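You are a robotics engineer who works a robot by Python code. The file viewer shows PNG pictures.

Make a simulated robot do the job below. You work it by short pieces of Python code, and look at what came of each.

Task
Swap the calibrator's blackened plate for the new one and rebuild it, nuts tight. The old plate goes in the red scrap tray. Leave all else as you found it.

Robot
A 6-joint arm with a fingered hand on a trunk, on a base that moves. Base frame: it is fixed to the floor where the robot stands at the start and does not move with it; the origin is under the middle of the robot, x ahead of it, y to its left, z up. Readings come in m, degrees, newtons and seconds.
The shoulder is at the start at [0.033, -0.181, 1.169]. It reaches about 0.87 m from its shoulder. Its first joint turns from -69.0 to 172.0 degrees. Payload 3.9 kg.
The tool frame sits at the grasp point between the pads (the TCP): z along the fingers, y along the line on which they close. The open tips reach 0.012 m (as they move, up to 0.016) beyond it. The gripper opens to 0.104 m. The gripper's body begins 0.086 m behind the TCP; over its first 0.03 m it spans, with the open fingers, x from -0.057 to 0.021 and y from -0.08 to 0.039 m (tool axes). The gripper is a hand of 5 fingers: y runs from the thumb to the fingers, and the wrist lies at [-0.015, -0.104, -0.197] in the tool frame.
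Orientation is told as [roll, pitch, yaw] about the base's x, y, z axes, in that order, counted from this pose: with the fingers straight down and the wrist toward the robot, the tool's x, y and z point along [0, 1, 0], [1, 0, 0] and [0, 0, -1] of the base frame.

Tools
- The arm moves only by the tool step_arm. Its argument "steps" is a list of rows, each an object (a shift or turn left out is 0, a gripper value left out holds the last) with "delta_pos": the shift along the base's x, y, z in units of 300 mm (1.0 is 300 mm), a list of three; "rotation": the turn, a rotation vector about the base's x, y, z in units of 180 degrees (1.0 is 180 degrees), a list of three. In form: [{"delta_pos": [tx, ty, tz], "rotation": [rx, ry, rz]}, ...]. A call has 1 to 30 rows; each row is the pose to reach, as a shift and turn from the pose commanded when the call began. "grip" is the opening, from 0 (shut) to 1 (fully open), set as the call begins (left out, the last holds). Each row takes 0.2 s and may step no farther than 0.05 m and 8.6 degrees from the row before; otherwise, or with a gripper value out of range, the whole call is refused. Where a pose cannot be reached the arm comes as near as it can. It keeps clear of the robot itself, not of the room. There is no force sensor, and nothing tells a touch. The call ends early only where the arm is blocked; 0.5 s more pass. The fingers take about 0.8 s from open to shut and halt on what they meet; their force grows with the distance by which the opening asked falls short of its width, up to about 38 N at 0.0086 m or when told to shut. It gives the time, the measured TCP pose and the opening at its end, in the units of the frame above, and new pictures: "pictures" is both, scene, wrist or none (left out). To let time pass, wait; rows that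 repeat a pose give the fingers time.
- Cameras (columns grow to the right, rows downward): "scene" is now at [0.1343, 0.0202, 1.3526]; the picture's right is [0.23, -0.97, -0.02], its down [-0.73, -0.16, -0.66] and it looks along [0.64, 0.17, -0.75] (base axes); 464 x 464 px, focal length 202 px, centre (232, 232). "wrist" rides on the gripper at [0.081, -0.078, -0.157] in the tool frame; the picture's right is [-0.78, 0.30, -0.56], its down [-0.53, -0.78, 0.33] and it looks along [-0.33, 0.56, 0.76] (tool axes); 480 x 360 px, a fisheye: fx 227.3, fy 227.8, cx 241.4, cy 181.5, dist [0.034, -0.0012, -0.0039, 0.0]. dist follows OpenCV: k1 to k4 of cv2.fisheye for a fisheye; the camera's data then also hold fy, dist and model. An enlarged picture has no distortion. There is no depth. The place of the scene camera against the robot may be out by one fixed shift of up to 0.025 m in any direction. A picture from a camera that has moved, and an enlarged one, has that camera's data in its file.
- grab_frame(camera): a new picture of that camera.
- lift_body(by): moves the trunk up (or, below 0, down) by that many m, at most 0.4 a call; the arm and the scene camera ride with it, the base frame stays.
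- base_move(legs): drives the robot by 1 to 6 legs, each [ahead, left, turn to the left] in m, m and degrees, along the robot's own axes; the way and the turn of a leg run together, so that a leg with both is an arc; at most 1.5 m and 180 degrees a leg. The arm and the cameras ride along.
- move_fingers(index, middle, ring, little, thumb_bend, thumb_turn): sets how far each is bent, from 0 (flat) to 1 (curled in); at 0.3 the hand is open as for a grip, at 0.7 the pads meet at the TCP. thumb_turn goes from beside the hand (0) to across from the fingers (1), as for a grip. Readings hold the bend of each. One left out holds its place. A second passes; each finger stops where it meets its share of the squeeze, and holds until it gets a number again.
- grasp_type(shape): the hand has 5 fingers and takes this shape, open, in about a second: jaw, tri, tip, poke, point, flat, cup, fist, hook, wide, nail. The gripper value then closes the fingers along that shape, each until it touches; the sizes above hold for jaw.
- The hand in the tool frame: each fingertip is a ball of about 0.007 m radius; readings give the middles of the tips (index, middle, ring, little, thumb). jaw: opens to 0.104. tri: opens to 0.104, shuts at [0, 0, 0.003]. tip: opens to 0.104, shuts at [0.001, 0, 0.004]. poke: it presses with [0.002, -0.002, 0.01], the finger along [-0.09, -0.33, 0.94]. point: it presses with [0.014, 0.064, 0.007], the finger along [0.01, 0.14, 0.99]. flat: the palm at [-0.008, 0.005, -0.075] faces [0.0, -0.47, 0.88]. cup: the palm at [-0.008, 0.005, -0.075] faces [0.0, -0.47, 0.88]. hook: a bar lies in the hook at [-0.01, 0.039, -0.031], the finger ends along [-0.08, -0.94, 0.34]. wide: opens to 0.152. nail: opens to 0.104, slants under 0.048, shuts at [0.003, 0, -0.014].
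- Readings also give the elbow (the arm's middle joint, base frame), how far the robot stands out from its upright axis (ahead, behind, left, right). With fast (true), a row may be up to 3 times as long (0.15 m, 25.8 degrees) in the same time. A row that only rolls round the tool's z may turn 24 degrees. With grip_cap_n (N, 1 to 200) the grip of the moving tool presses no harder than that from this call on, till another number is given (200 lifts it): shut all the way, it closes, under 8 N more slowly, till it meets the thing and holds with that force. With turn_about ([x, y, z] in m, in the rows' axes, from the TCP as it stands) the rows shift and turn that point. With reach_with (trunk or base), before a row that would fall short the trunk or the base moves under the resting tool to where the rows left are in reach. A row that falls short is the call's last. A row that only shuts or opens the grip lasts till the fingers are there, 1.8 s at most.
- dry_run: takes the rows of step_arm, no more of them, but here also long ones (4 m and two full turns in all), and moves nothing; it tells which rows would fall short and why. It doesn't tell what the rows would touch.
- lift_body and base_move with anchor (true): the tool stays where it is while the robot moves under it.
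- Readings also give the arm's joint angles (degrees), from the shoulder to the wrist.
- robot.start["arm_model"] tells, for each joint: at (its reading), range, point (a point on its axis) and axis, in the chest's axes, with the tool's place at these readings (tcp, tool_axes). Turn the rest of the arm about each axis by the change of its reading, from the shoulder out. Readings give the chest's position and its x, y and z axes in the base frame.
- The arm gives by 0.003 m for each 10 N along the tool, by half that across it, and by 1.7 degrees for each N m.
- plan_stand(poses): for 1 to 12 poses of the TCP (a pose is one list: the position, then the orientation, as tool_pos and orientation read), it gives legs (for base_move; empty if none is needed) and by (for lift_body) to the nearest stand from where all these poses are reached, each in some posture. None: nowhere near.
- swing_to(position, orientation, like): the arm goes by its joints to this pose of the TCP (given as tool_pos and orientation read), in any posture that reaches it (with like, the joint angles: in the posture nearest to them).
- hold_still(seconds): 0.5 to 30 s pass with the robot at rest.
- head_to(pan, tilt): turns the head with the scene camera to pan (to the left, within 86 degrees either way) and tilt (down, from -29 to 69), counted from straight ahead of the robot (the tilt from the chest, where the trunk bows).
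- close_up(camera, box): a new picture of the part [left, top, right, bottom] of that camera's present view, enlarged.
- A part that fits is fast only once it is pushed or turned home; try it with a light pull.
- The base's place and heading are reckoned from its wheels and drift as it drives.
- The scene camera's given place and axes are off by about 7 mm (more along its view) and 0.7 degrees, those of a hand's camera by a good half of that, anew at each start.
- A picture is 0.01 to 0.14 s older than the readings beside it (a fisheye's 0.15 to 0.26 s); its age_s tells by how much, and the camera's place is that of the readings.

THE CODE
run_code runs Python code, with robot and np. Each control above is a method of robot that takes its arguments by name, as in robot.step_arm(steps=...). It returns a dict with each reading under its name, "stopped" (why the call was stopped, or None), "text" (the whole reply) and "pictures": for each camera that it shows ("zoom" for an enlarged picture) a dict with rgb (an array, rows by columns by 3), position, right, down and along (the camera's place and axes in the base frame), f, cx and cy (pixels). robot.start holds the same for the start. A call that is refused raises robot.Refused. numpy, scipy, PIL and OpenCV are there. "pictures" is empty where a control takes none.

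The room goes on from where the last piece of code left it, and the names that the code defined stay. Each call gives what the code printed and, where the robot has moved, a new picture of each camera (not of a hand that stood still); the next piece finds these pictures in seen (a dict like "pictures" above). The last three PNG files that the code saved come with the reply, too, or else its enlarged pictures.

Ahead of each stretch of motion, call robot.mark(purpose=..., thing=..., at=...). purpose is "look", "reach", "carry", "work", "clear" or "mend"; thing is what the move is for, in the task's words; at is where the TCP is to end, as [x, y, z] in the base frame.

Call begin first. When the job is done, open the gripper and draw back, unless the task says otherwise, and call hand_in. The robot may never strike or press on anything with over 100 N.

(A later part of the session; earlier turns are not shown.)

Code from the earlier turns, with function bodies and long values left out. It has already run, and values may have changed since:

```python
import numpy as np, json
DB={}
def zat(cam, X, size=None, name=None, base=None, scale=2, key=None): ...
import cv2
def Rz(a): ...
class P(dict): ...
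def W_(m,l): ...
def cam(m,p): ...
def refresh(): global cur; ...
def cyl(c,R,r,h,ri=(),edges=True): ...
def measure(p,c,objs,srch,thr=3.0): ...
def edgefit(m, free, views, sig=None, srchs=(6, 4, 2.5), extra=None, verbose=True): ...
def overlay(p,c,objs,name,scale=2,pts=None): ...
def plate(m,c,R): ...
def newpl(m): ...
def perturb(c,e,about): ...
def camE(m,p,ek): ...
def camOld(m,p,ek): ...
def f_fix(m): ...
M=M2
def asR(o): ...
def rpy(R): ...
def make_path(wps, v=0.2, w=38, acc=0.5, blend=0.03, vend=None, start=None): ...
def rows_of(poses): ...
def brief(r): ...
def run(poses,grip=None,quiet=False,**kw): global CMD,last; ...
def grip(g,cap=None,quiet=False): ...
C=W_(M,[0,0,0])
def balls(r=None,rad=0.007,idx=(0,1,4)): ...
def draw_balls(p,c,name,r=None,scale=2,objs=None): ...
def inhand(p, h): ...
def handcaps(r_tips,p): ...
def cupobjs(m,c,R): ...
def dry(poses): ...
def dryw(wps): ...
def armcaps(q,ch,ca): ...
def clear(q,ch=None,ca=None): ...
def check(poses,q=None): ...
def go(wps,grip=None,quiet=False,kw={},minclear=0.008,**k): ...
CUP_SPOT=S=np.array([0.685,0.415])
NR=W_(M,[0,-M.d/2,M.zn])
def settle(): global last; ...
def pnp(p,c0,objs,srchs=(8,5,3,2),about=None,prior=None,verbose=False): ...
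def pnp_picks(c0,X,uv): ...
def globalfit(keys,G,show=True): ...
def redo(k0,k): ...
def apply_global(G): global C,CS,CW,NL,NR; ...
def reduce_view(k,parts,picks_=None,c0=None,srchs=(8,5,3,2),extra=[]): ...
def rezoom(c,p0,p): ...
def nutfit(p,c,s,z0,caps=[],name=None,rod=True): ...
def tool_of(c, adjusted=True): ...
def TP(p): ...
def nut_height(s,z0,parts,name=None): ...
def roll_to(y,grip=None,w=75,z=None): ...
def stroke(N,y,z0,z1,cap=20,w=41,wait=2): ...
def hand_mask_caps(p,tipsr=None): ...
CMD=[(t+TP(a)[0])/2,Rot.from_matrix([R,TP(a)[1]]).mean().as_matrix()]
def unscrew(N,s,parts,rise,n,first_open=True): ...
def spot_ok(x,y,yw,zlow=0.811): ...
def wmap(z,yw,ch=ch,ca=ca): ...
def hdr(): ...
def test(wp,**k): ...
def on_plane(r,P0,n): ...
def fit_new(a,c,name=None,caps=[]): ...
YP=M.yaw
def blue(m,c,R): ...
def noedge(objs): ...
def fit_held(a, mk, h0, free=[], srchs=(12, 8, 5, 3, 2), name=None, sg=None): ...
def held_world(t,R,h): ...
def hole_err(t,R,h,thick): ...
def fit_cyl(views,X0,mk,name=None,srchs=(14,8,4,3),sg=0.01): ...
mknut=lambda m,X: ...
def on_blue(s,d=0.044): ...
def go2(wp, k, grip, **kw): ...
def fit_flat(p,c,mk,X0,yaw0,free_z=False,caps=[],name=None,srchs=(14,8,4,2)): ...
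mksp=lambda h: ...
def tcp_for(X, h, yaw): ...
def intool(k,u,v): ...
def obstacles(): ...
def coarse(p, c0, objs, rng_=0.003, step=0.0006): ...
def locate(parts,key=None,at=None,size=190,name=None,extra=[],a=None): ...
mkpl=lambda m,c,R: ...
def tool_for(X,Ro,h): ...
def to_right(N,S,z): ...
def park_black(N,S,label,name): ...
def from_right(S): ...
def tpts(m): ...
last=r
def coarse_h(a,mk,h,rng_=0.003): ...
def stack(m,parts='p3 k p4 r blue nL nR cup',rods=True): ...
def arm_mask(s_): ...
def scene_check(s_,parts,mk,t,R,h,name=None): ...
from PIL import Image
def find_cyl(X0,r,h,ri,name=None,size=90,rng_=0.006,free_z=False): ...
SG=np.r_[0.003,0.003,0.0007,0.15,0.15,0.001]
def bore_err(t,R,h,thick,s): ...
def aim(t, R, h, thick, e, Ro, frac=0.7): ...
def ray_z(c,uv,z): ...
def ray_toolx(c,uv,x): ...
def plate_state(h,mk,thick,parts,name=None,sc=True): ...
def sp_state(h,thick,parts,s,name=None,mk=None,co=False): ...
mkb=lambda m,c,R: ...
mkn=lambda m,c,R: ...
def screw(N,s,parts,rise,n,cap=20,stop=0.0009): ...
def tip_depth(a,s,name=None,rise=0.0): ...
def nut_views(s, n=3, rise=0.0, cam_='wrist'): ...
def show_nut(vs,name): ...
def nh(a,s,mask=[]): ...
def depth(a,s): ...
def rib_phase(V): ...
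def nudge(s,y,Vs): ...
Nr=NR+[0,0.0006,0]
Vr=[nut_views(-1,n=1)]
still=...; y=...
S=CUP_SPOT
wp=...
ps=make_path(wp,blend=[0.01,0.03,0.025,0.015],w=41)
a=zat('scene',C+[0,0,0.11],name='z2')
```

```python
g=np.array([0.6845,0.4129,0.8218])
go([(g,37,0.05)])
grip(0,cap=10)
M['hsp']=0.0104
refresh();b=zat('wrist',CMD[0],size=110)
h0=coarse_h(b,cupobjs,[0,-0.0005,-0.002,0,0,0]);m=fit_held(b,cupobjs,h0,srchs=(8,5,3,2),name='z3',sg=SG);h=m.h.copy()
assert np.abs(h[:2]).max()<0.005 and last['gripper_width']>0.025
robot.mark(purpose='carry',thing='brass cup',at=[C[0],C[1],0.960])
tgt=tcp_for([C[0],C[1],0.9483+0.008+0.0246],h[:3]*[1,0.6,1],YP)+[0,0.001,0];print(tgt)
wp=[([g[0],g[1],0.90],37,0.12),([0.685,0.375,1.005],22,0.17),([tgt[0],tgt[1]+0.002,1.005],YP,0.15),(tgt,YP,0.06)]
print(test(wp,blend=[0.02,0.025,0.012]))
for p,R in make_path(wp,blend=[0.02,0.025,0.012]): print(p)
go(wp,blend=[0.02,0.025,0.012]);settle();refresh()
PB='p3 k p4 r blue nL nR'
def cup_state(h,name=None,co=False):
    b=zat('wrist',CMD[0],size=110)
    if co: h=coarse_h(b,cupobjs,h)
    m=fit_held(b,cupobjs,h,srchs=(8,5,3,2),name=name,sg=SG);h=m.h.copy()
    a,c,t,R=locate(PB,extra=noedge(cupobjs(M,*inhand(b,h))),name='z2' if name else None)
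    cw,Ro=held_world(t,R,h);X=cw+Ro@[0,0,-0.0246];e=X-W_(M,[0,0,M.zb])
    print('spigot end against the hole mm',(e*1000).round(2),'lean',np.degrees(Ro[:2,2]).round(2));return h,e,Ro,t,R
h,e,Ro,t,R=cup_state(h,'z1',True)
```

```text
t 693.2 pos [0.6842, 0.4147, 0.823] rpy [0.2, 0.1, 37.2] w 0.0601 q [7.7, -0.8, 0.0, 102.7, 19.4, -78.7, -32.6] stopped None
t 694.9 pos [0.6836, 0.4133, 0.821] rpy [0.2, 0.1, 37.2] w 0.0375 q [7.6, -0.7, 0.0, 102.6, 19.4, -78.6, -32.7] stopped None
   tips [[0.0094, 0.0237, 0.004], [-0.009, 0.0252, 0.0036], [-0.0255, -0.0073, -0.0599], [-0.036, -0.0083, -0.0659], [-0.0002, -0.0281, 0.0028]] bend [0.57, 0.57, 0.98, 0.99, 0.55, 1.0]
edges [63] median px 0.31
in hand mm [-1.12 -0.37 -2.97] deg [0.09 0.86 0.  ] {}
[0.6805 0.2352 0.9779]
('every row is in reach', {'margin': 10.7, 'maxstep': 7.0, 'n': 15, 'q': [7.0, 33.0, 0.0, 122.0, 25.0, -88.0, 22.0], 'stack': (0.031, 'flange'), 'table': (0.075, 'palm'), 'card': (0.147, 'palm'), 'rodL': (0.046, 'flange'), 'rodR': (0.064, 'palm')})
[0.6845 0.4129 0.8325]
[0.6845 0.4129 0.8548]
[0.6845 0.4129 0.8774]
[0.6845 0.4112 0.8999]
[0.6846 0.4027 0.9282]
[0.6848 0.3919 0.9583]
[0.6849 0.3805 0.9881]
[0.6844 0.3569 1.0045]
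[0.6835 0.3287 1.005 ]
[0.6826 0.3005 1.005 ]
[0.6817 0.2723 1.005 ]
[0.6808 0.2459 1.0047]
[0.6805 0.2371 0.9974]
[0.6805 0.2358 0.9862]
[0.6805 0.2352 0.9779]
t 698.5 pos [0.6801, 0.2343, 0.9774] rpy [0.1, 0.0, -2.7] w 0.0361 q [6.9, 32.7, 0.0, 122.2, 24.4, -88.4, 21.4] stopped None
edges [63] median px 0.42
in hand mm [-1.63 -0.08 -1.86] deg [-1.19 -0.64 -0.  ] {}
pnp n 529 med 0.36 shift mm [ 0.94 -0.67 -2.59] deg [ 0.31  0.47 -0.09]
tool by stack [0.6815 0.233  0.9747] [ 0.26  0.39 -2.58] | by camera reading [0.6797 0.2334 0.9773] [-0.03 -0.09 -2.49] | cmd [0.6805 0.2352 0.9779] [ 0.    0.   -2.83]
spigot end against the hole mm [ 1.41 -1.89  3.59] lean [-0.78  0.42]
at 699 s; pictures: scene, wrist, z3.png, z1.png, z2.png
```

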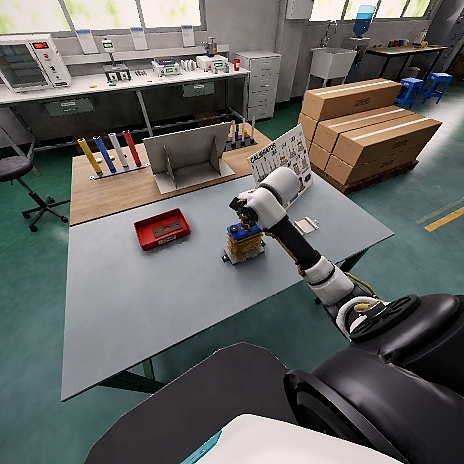

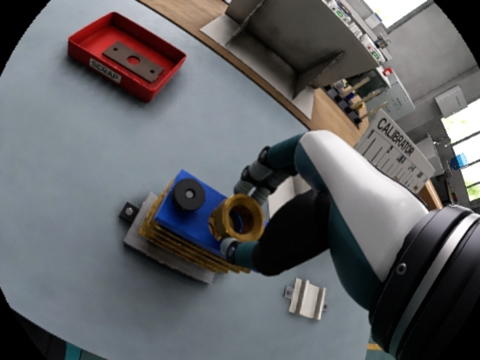

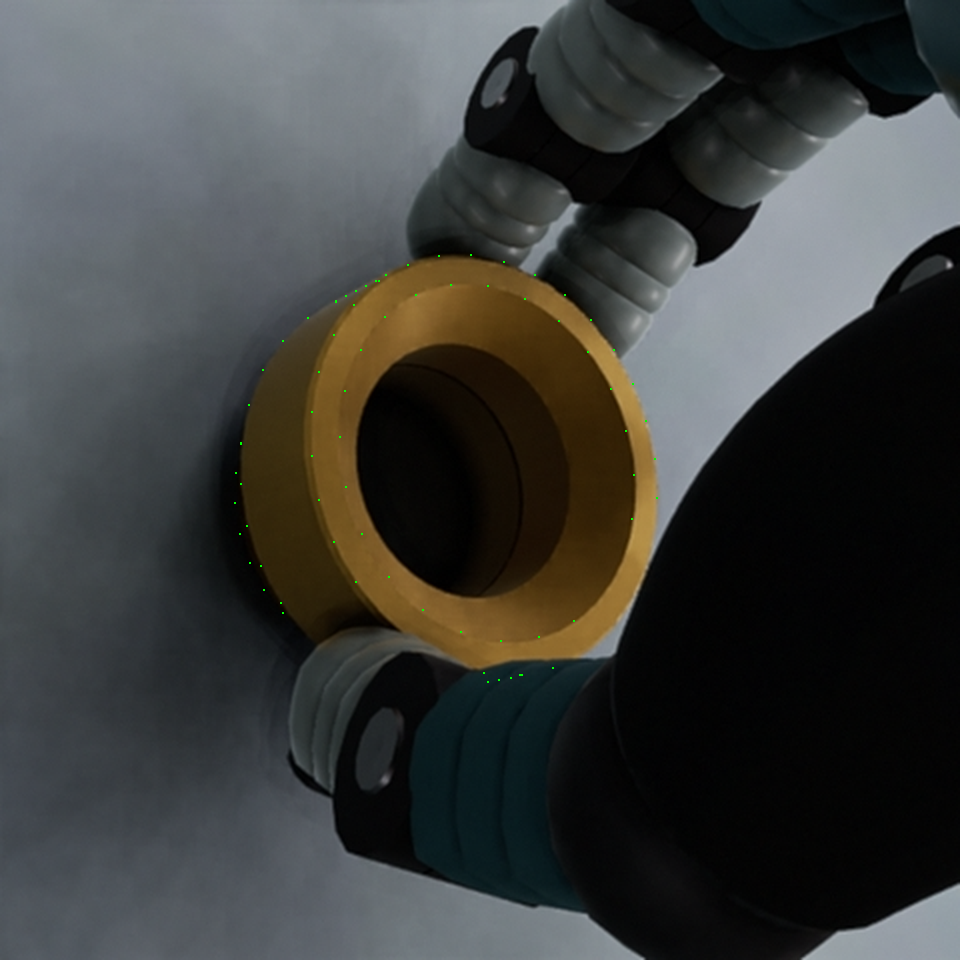

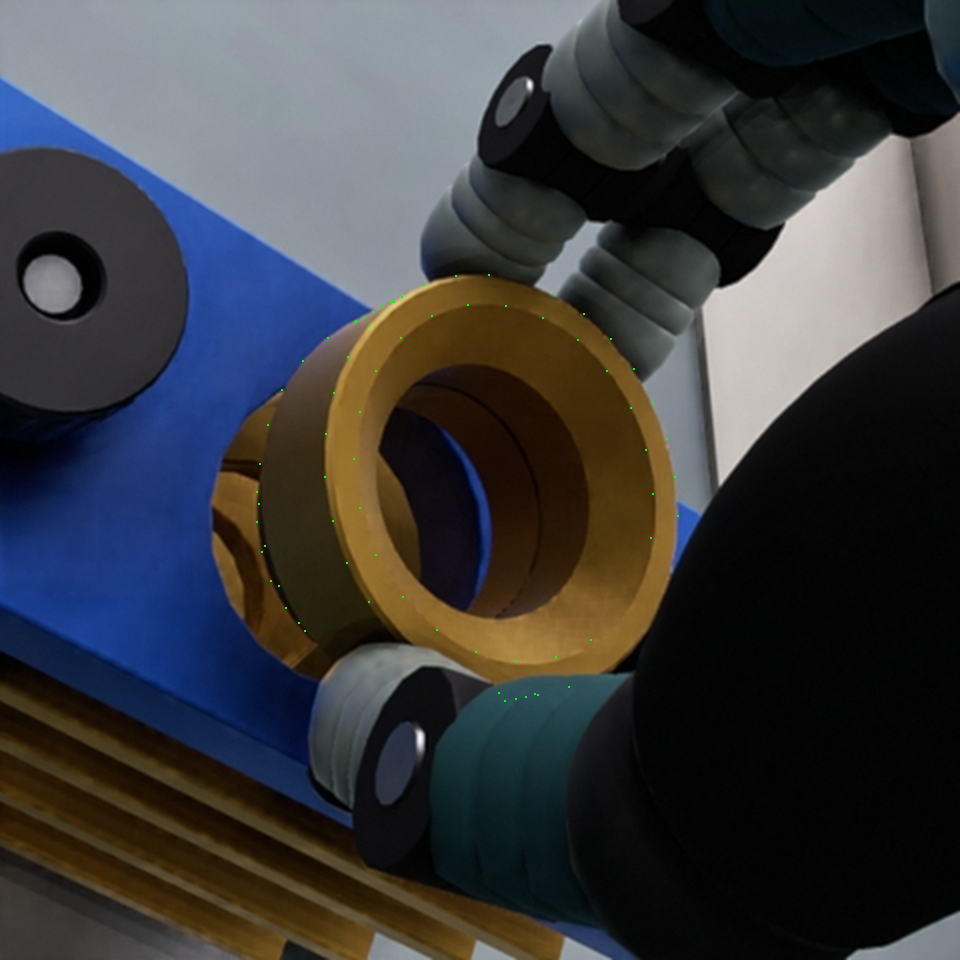

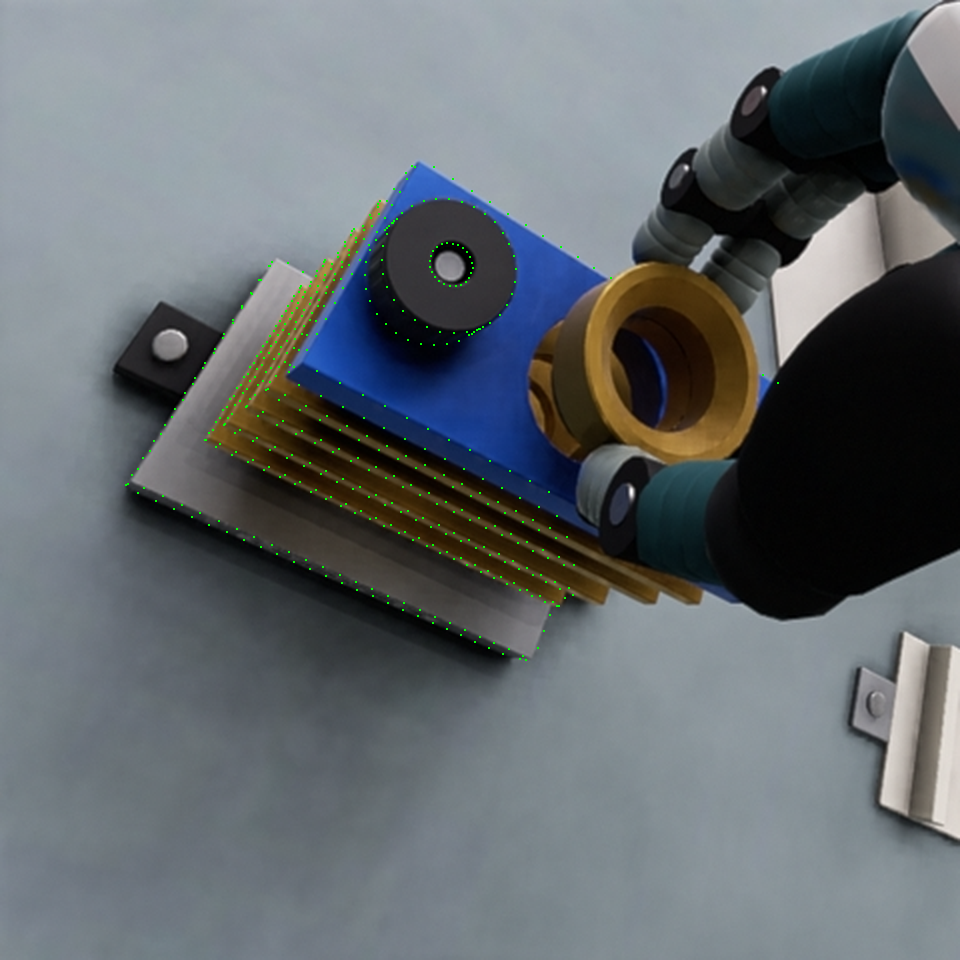

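```python
def cup_rel(h):
    out=[]
    for i in range(2):
        a=zat('wrist',C+[0,0.01,0.14],size=170);c=cam(M,a);cw,Ro=inhand(a,h);caps=hand_mask_caps(a)+noedge(cupobjs(M,cw,Ro))+noedge([cyl(W_(M,[0,M.d/2,M.zn]),Rz(0),M.rn+0.001,0.016)])
        X,yw=fit_flat(a,c,lambda m,X,R:blue(m,X,R),W_(M,[0,0,M.zb]),YP,caps=caps,name='z1',srchs=(8,5,3,2))
        e=cw+Ro@[0,0,-0.0246]-X;print('wrist',(e*1000).round(2));out.append(e)
    return np.mean(out,0)
e=cup_rel(h)
z=zat('scene',C+[0,0,0.12]);t2,R2=TP(zat('wrist',C,size=100));cw,Ro=held_world(t2,R2,h);print('by reading',(cw+Ro@[0,0,-0.0246]-W_(M,[0,0,M.zb]))*1000)
scene_check(z,PB,cupobjs,t2,R2,h,'z2')
```

```text
edges [72] median px 0.28
flat [0.6796 0.2331] 0.9483 -2.55
wrist [ 0.58 -1.56  6.19]
edges [72] median px 0.28
flat [0.6796 0.2331] 0.9483 -2.55
wrist [ 0.57 -1.56  6.19]
by reading [-0.1196 -1.5425  6.1863]
pnp n 559 med 0.21 shift mm [ 0.56 -0.07 -0.35] deg [0.11 0.36 0.05]
edges [2] median px 0.00
scene says the held thing is shifted by mm [ 0. -0.  0.]
at 699 s; pictures: z1.png, z2.png
```

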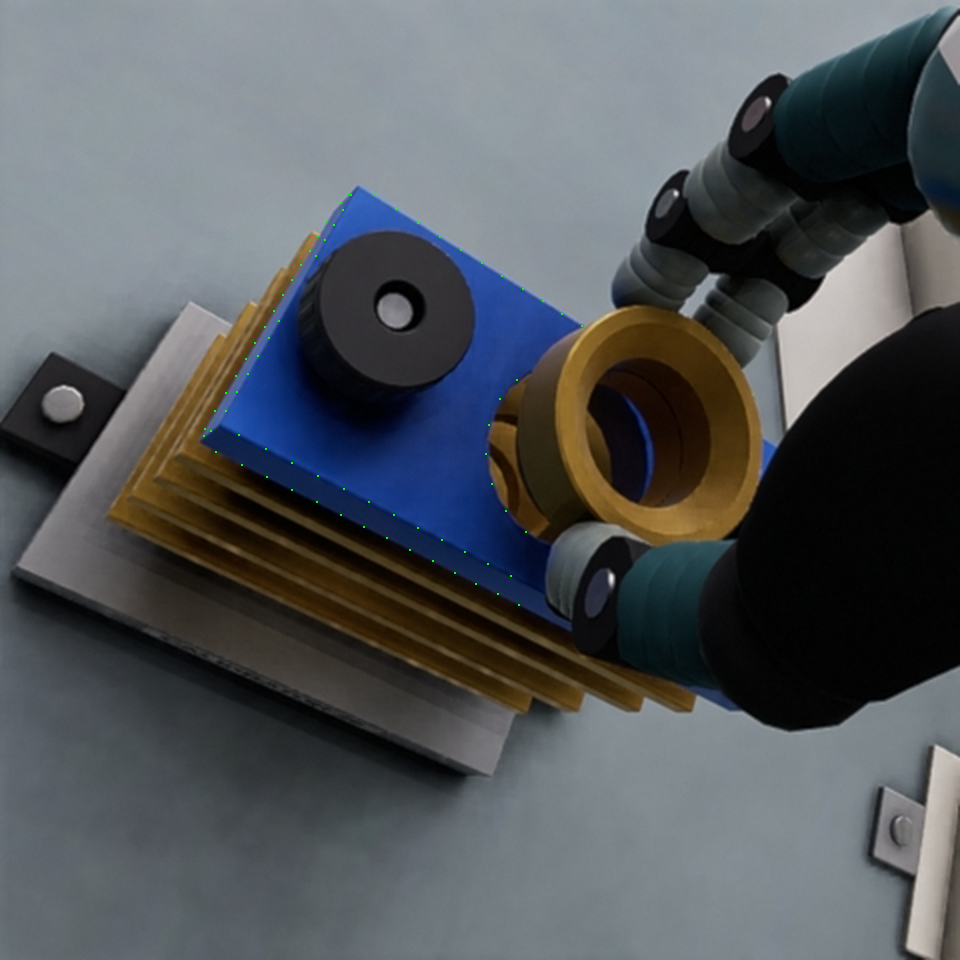

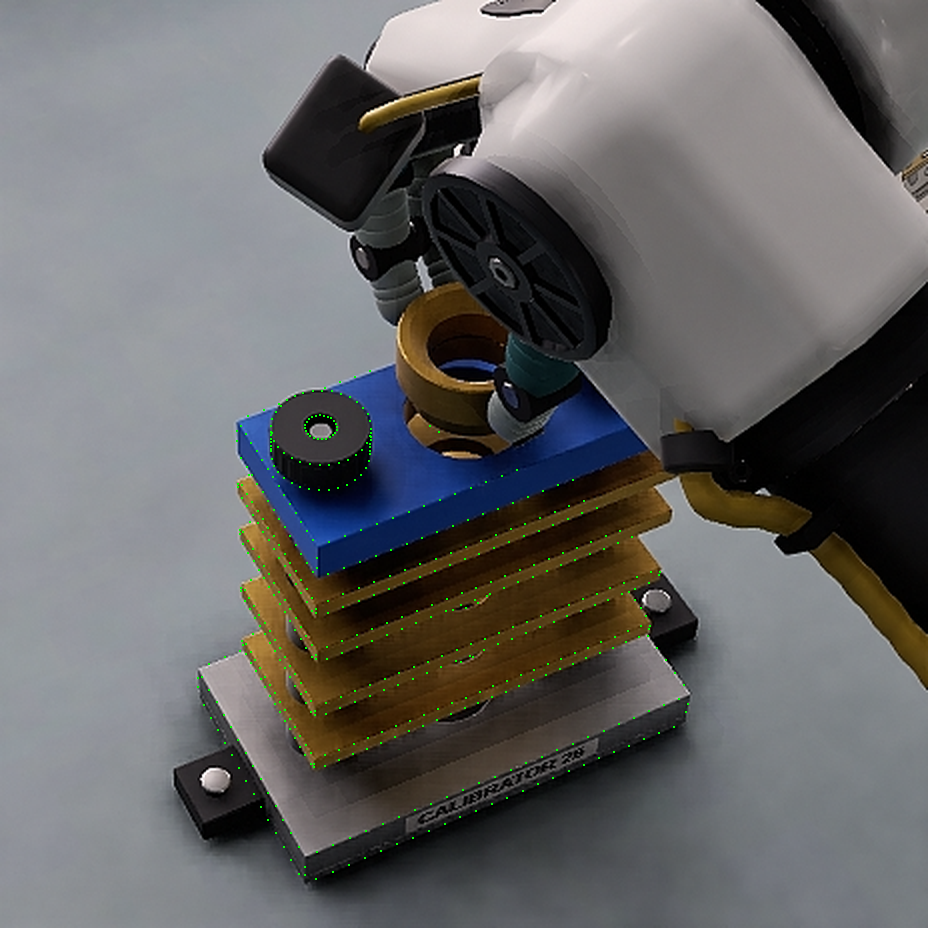

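```python
p=CMD[0]+[-0.0003,0.0010,0]
go([(p-[0,0,0.003],None,0.012),(p-[0,0,0.0105],None,0.016)],blend=0.0005);settle();refresh()
b=zat('wrist',CMD[0],size=110);m=fit_held(b,cupobjs,h,srchs=(8,5,3,2),name='z3',sg=SG);h2=m.h.copy()
e2=cup_rel(h2)
```

```text
t 700.2 pos [0.6813, 0.2338, 0.9676] rpy [0.0, -0.1, -2.6] w 0.0361 q [6.3, 31.5, 0.0, 121.3, 23.2, -87.2, 20.5] stopped None
edges [61] median px 0.48
in hand mm [-1.69  0.1  -1.66] deg [-1.45 -0.68 -0.  ] {}
edges [52] median px 0.40
flat [0.679  0.2327] 0.9483 -2.64
wrist [ 1.35  1.27 -5.37]
edges [52] median px 0.40
flat [0.679  0.2327] 0.9483 -2.63
wrist [ 1.35  1.26 -5.37]
at 701 s; pictures: scene, wrist, z3.png, z1.png
```

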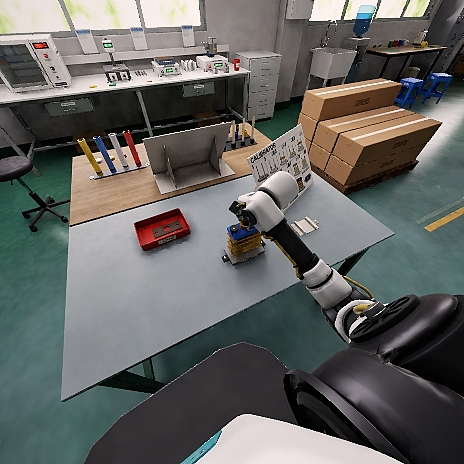

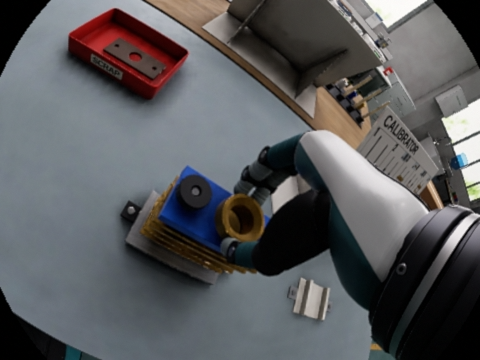

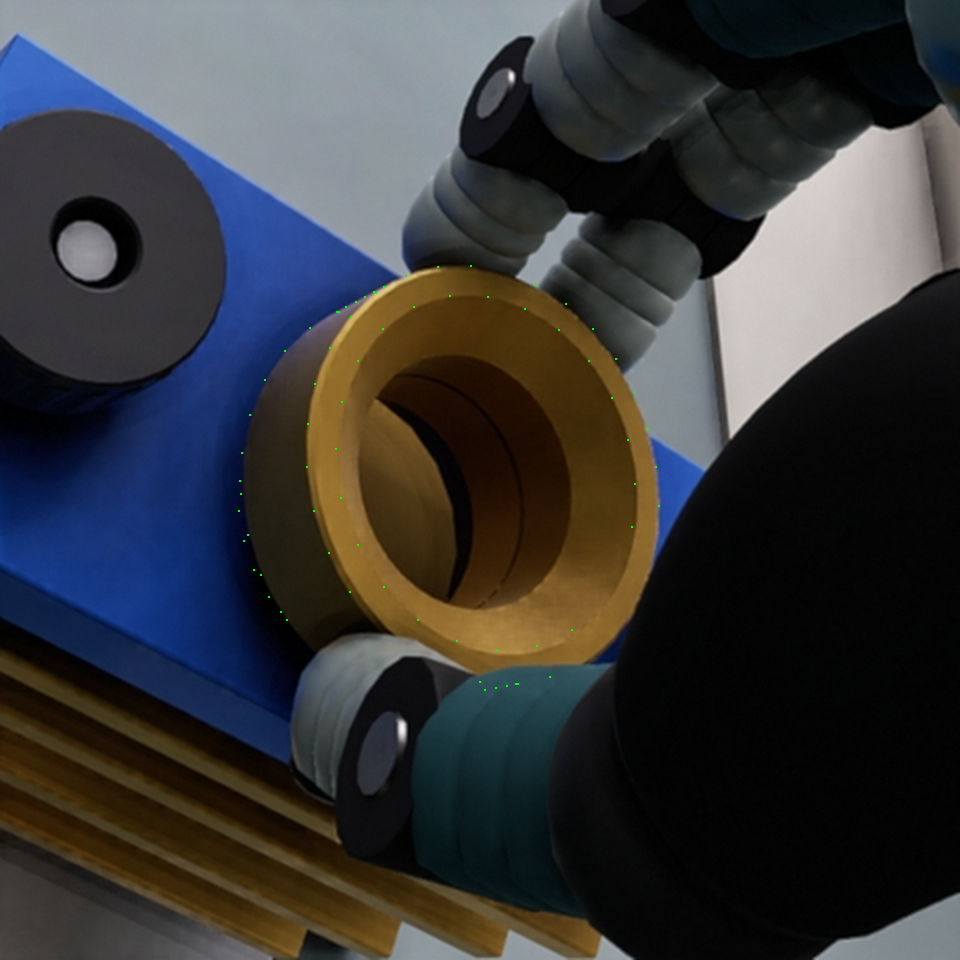

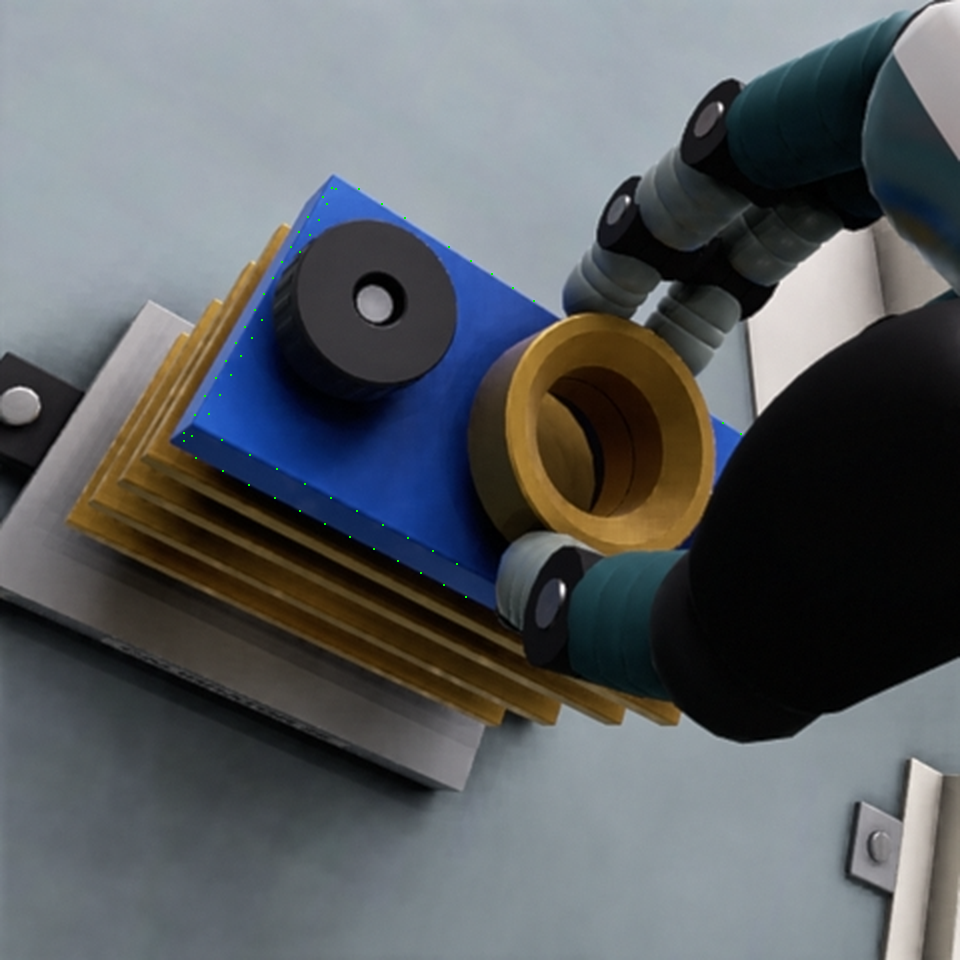

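```python
go([([CMD[0][0]-0.0002,CMD[0][1],0.9607],None,0.014)])
robot.mark(purpose='clear',thing='brass cup',at=[0.66,0.27,1.06])
grip(0.60);refresh()
a,c,t,R=locate(PB+' cup',name='z2')
wp=[([CMD[0][0],CMD[0][1],1.0],YP,0.1),([0.675,0.27,1.07],YP),([0.67,0.30,1.10],YP)]
for w_ in ([([CMD[0][0],CMD[0][1],1.0],YP,0.1),([0.72,0.15,1.08],15)],[([CMD[0][0],CMD[0][1],1.0],YP,0.1),([0.68,0.25,1.09],YP)],[([CMD[0][0],CMD[0][1],1.0],YP,0.1),([0.70,0.12,1.06],30)],[([CMD[0][0],CMD[0][1],1.0],YP,0.1),([0.70,0.18,1.08],30)]):
    print(test(w_))
```

```text
t 702.0 pos [0.6797, 0.2358, 0.9593] rpy [0.1, 0.0, -2.4] w 0.0365 q [5.6, 31.1, 0.0, 120.7, 22.7, -86.0, 20.1] stopped None
t 703.5 pos [0.6807, 0.2346, 0.9608] rpy [0.1, 0.0, -2.5] w 0.0614 q [5.6, 31.2, 0.0, 120.8, 22.7, -86.1, 20.1] stopped None
   tips [[0.0083, 0.0377, 0.0034], [-0.0082, 0.0389, 0.0034], [-0.0258, -0.0081, -0.0559], [-0.0369, -0.0086, -0.0635], [-0.0001, -0.0393, 0.0034]] bend [0.46, 0.46, 0.95, 0.97, 0.47, 1.0]
pnp n 557 med 0.36 shift mm [ 0.46 -0.06 -0.85] deg [0.18 0.38 0.03]
tool by stack [0.6802 0.2343 0.9604] [ 0.16  0.32 -2.57] | by camera reading [0.6795 0.2355 0.961 ] [ 0.   -0.07 -2.59] | cmd [0.68   0.2362 0.9607] [ 0.    0.   -2.83]
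('every row is in reach', {'margin': 21.3, 'maxstep': 11.8, 'n': 7, 'q': [21.0, 58.0, 0.0, 108.0, 62.0, -82.0, 5.0], 'stack': (0.067, 'palm'), 'table': (0.207, 'fore'), 'card': (0.106, 'palm'), 'rodL': (0.069, 'palm'), 'rodR': (0.058, 'palm')})
('every row is in reach', {'margin': 6.4, 'maxstep': 6.8, 'n': 6, 'q': [23.0, 34.0, 0.0, 128.0, 31.0, -109.0, 25.0], 'stack': (0.068, 'palm'), 'table': (0.206, 'upper'), 'card': (0.147, 'palm'), 'rodL': (0.07, 'palm'), 'rodR': (0.058, 'palm')})
('every row is in reach', {'margin': 21.1, 'maxstep': 14.0, 'n': 8, 'q': [15.0, 69.0, 0.0, 101.0, 81.0, -72.0, -16.0], 'stack': (0.068, 'palm'), 'table': (0.208, 'fore'), 'card': (0.11, 'palm'), 'rodL': (0.07, 'palm'), 'rodR': (0.058, 'palm')})
('every row is in reach', {'margin': 20.7, 'maxstep': 11.7, 'n': 8, 'q': [19.0, 62.0, 0.0, 111.0, 74.0, -80.0, -6.0], 'stack': (0.068, 'palm'), 'table': (0.208, 'fore'), 'card': (0.13, 'palm'), 'rodL': (0.07, 'palm'), 'rodR': (0.059, 'palm')})
at 704 s; pictures: scene, wrist, z2.png
```

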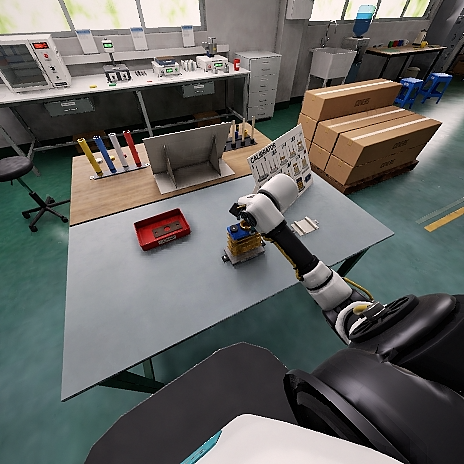

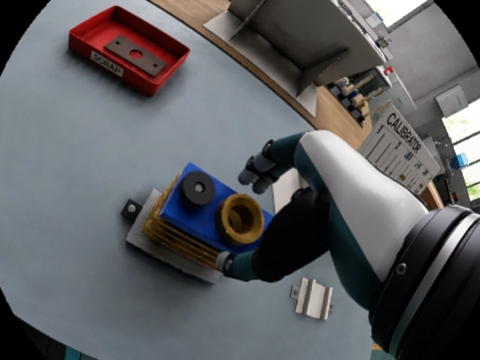

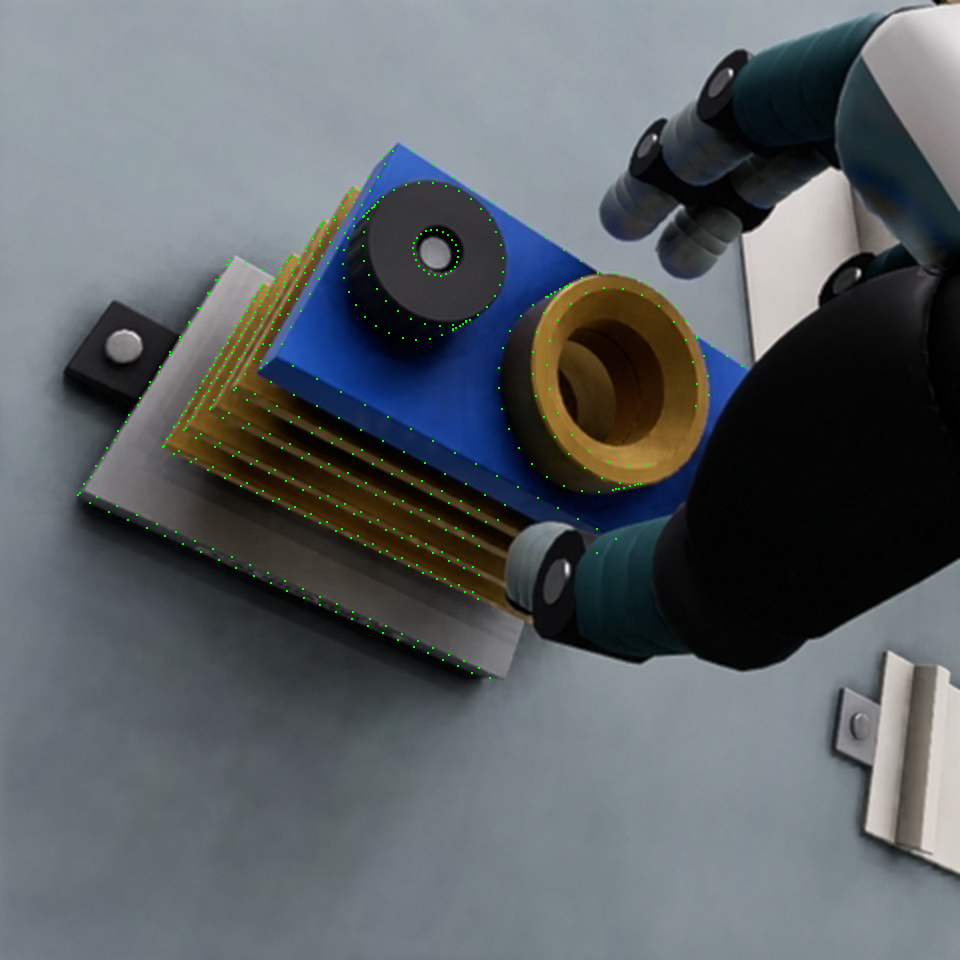

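```python
robot.mark(purpose='clear',thing='calibrator',at=[0.70,0.15,1.08])
go([([CMD[0][0],CMD[0][1],1.005],YP,0.1),([0.70,0.15,1.08],22,0.14)],blend=0.015);settle();refresh()
a=zat('scene',C+[0,0,0.10],key='final');objs=stack(M,PB+' cup')
c2,_=pnp(a,coarse(a,cam(M,a),objs),objs,srchs=(3,2,2),prior=np.r_[[0.002]*3,[0.002]*3],verbose=True)
print('nut heights',nh(a,1),nh(a,-1),'as found',nh(DB['s9'],1),nh(DB['s9'],-1))
for s in(1,-1): _=depth(a,s);print('  as found',end=' ');_=depth(DB['s9'],s)
m=P(M);m['cz']=np.zeros(3);f=lambda m:(c2,[cyl(W_(m,[0,0,m.zc])+m.cz,Rz(0),m.rc,0.0142,(m.rci,))])
m=edgefit(m,['cz'],[(a,f)],{'cz':(0,np.array([0.0005,0.0005,0.002]))},srchs=(4,3,2));print('cup against its first place mm',m.cz*1000)
Image.fromarray(np.hstack([cv2.resize(DB['s1']['rgb'],(700,700),interpolation=cv2.INTER_CUBIC),cv2.resize(a['rgb'],(700,700),interpolation=cv2.INTER_CUBIC)])).save('z1.png')
s=robot.close_up(camera='scene',box=[120,110,350,340]);Image.fromarray(s['pictures']['zoom']['rgb']).resize((928,928),Image.LANCZOS).save('z2.png')
z=zat('scene',[0.72,-0.1,0.95],size=110,name='z3')
```

```text
t 706.3 pos [0.701, 0.15, 1.0788] rpy [0.1, 0.1, 22.1] w 0.0614 q [14.9, 67.6, 0.0, 110.5, 73.0, -74.3, 1.3] stopped None
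pnp n 793 med 0.24 shift mm [ 0.27  0.03 -0.02] deg [0.09 0.33 0.02]
nut heights 0.82 0.73 as found 0.46 0.33
tip [122.9 159.6] 58.9 bore [165.4 161.3] 90.6 depth mm 2.36
  as found tip [117.3 158.8] 60.0 bore [165.4 161.6] 91.4 depth mm 2.66
tip [119.2 159.2] 58.3 bore [164. 162.] 90.5 depth mm 2.25
  as found tip [116.9 159.4] 59.2 bore [166.8 163.5] 89.8 depth mm 2.50
edges [83] median px 0.27
cup against its first place mm [ 0.2753 -0.4126 -0.8507]
at 707 s; pictures: scene, wrist, z1.png, z2.png, z3.png
```

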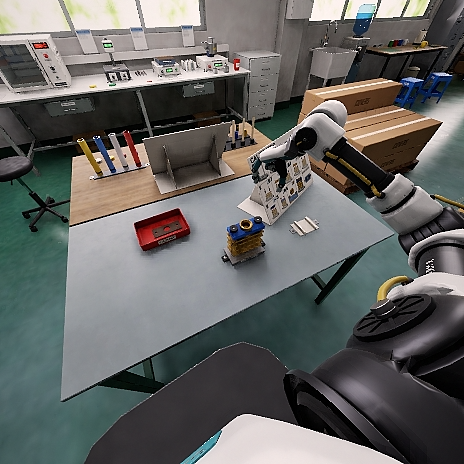

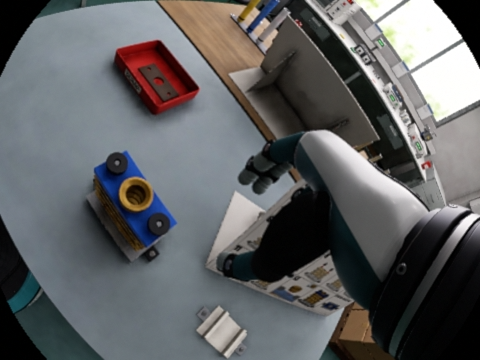

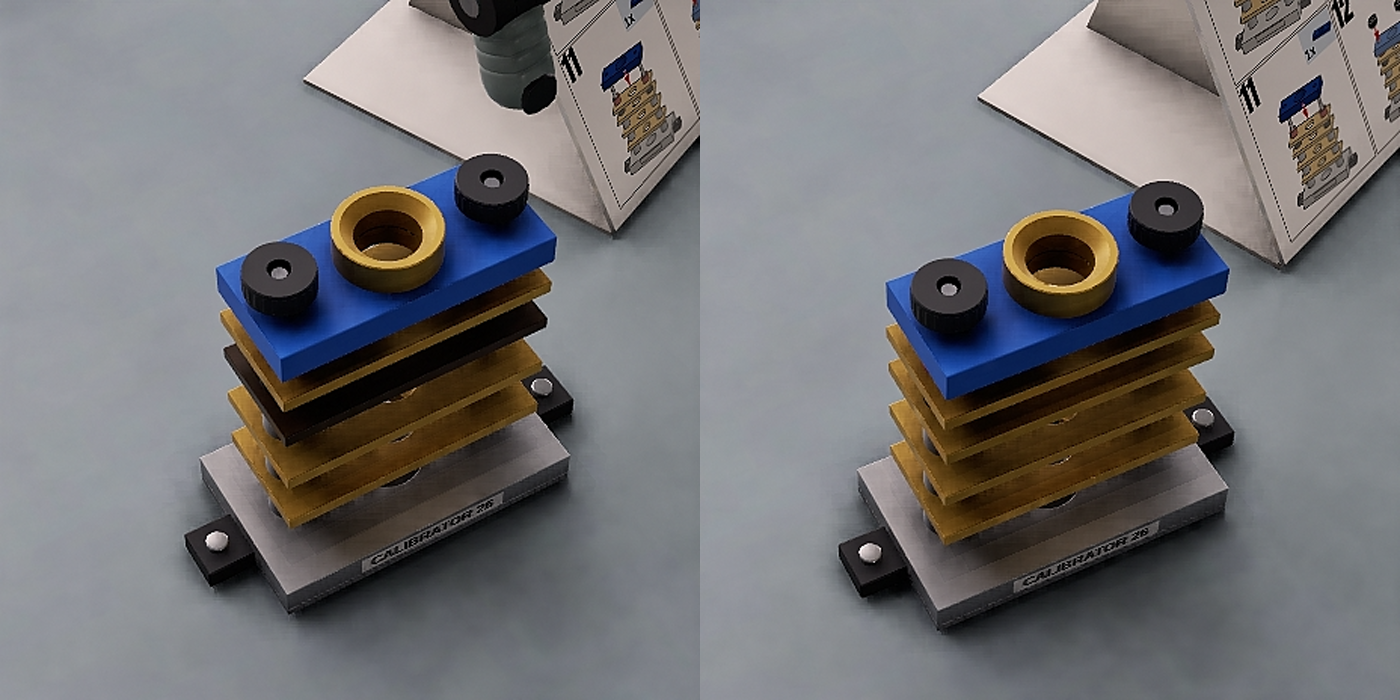

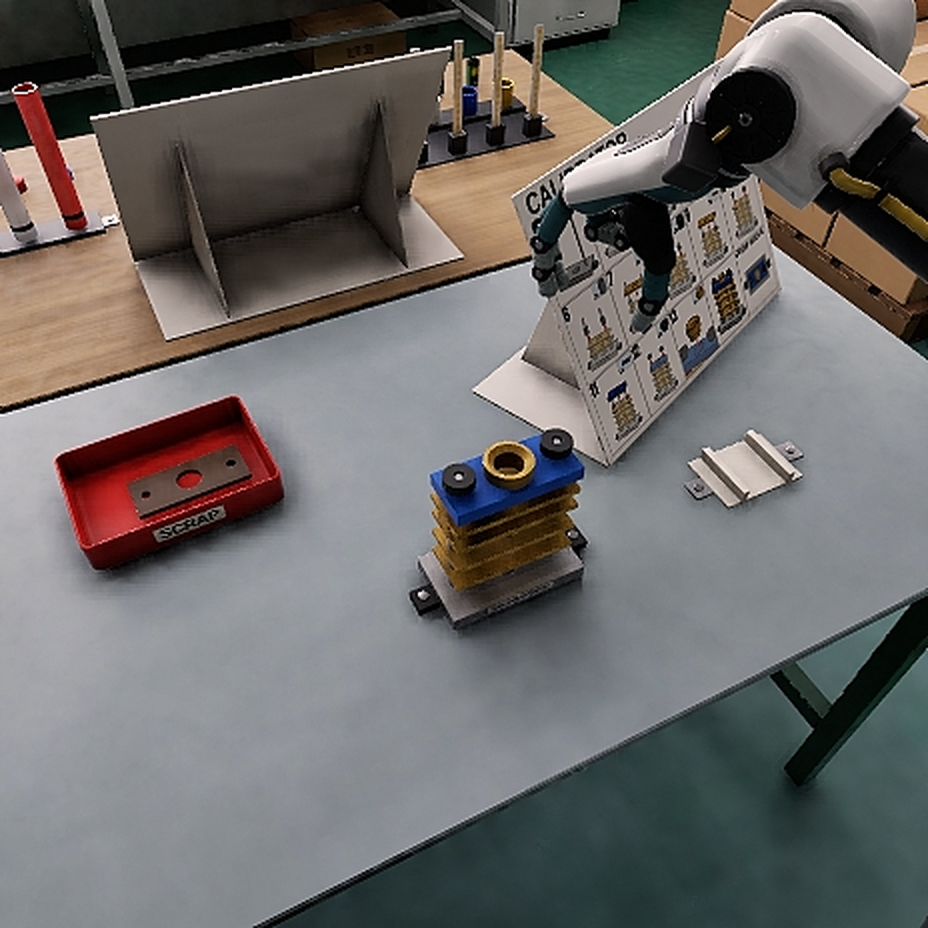

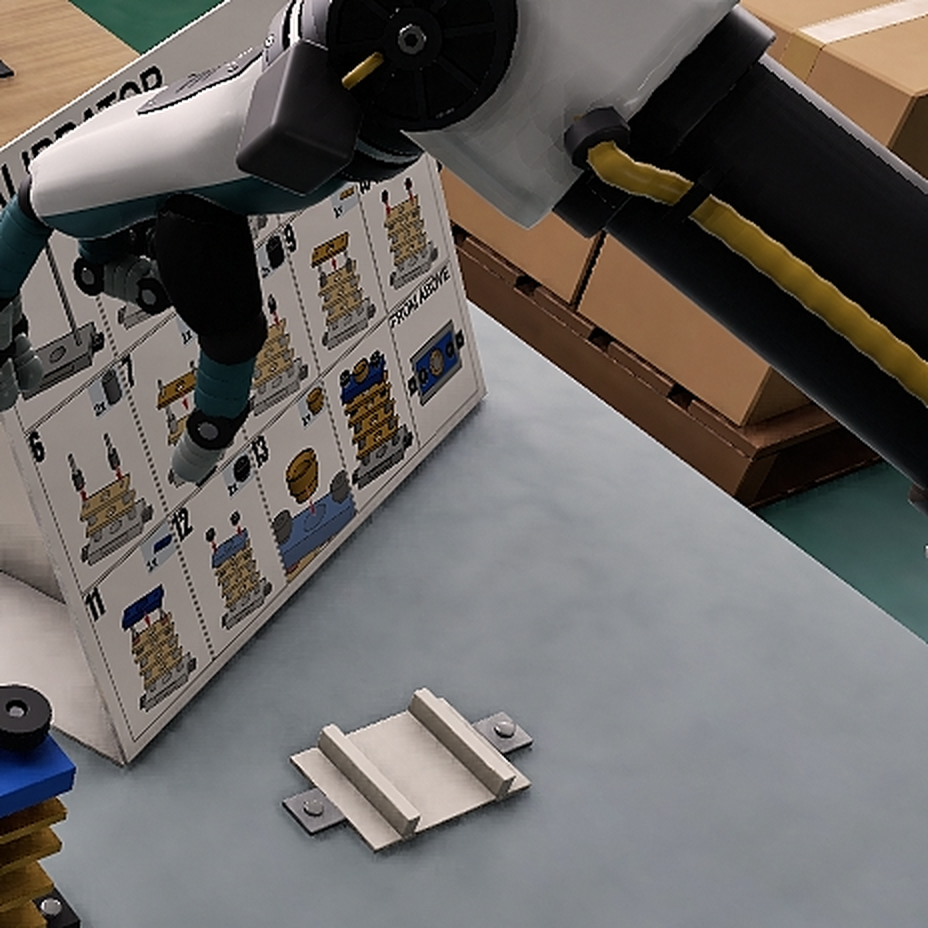

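Request:
hand_in()

```text
Handed in.
```

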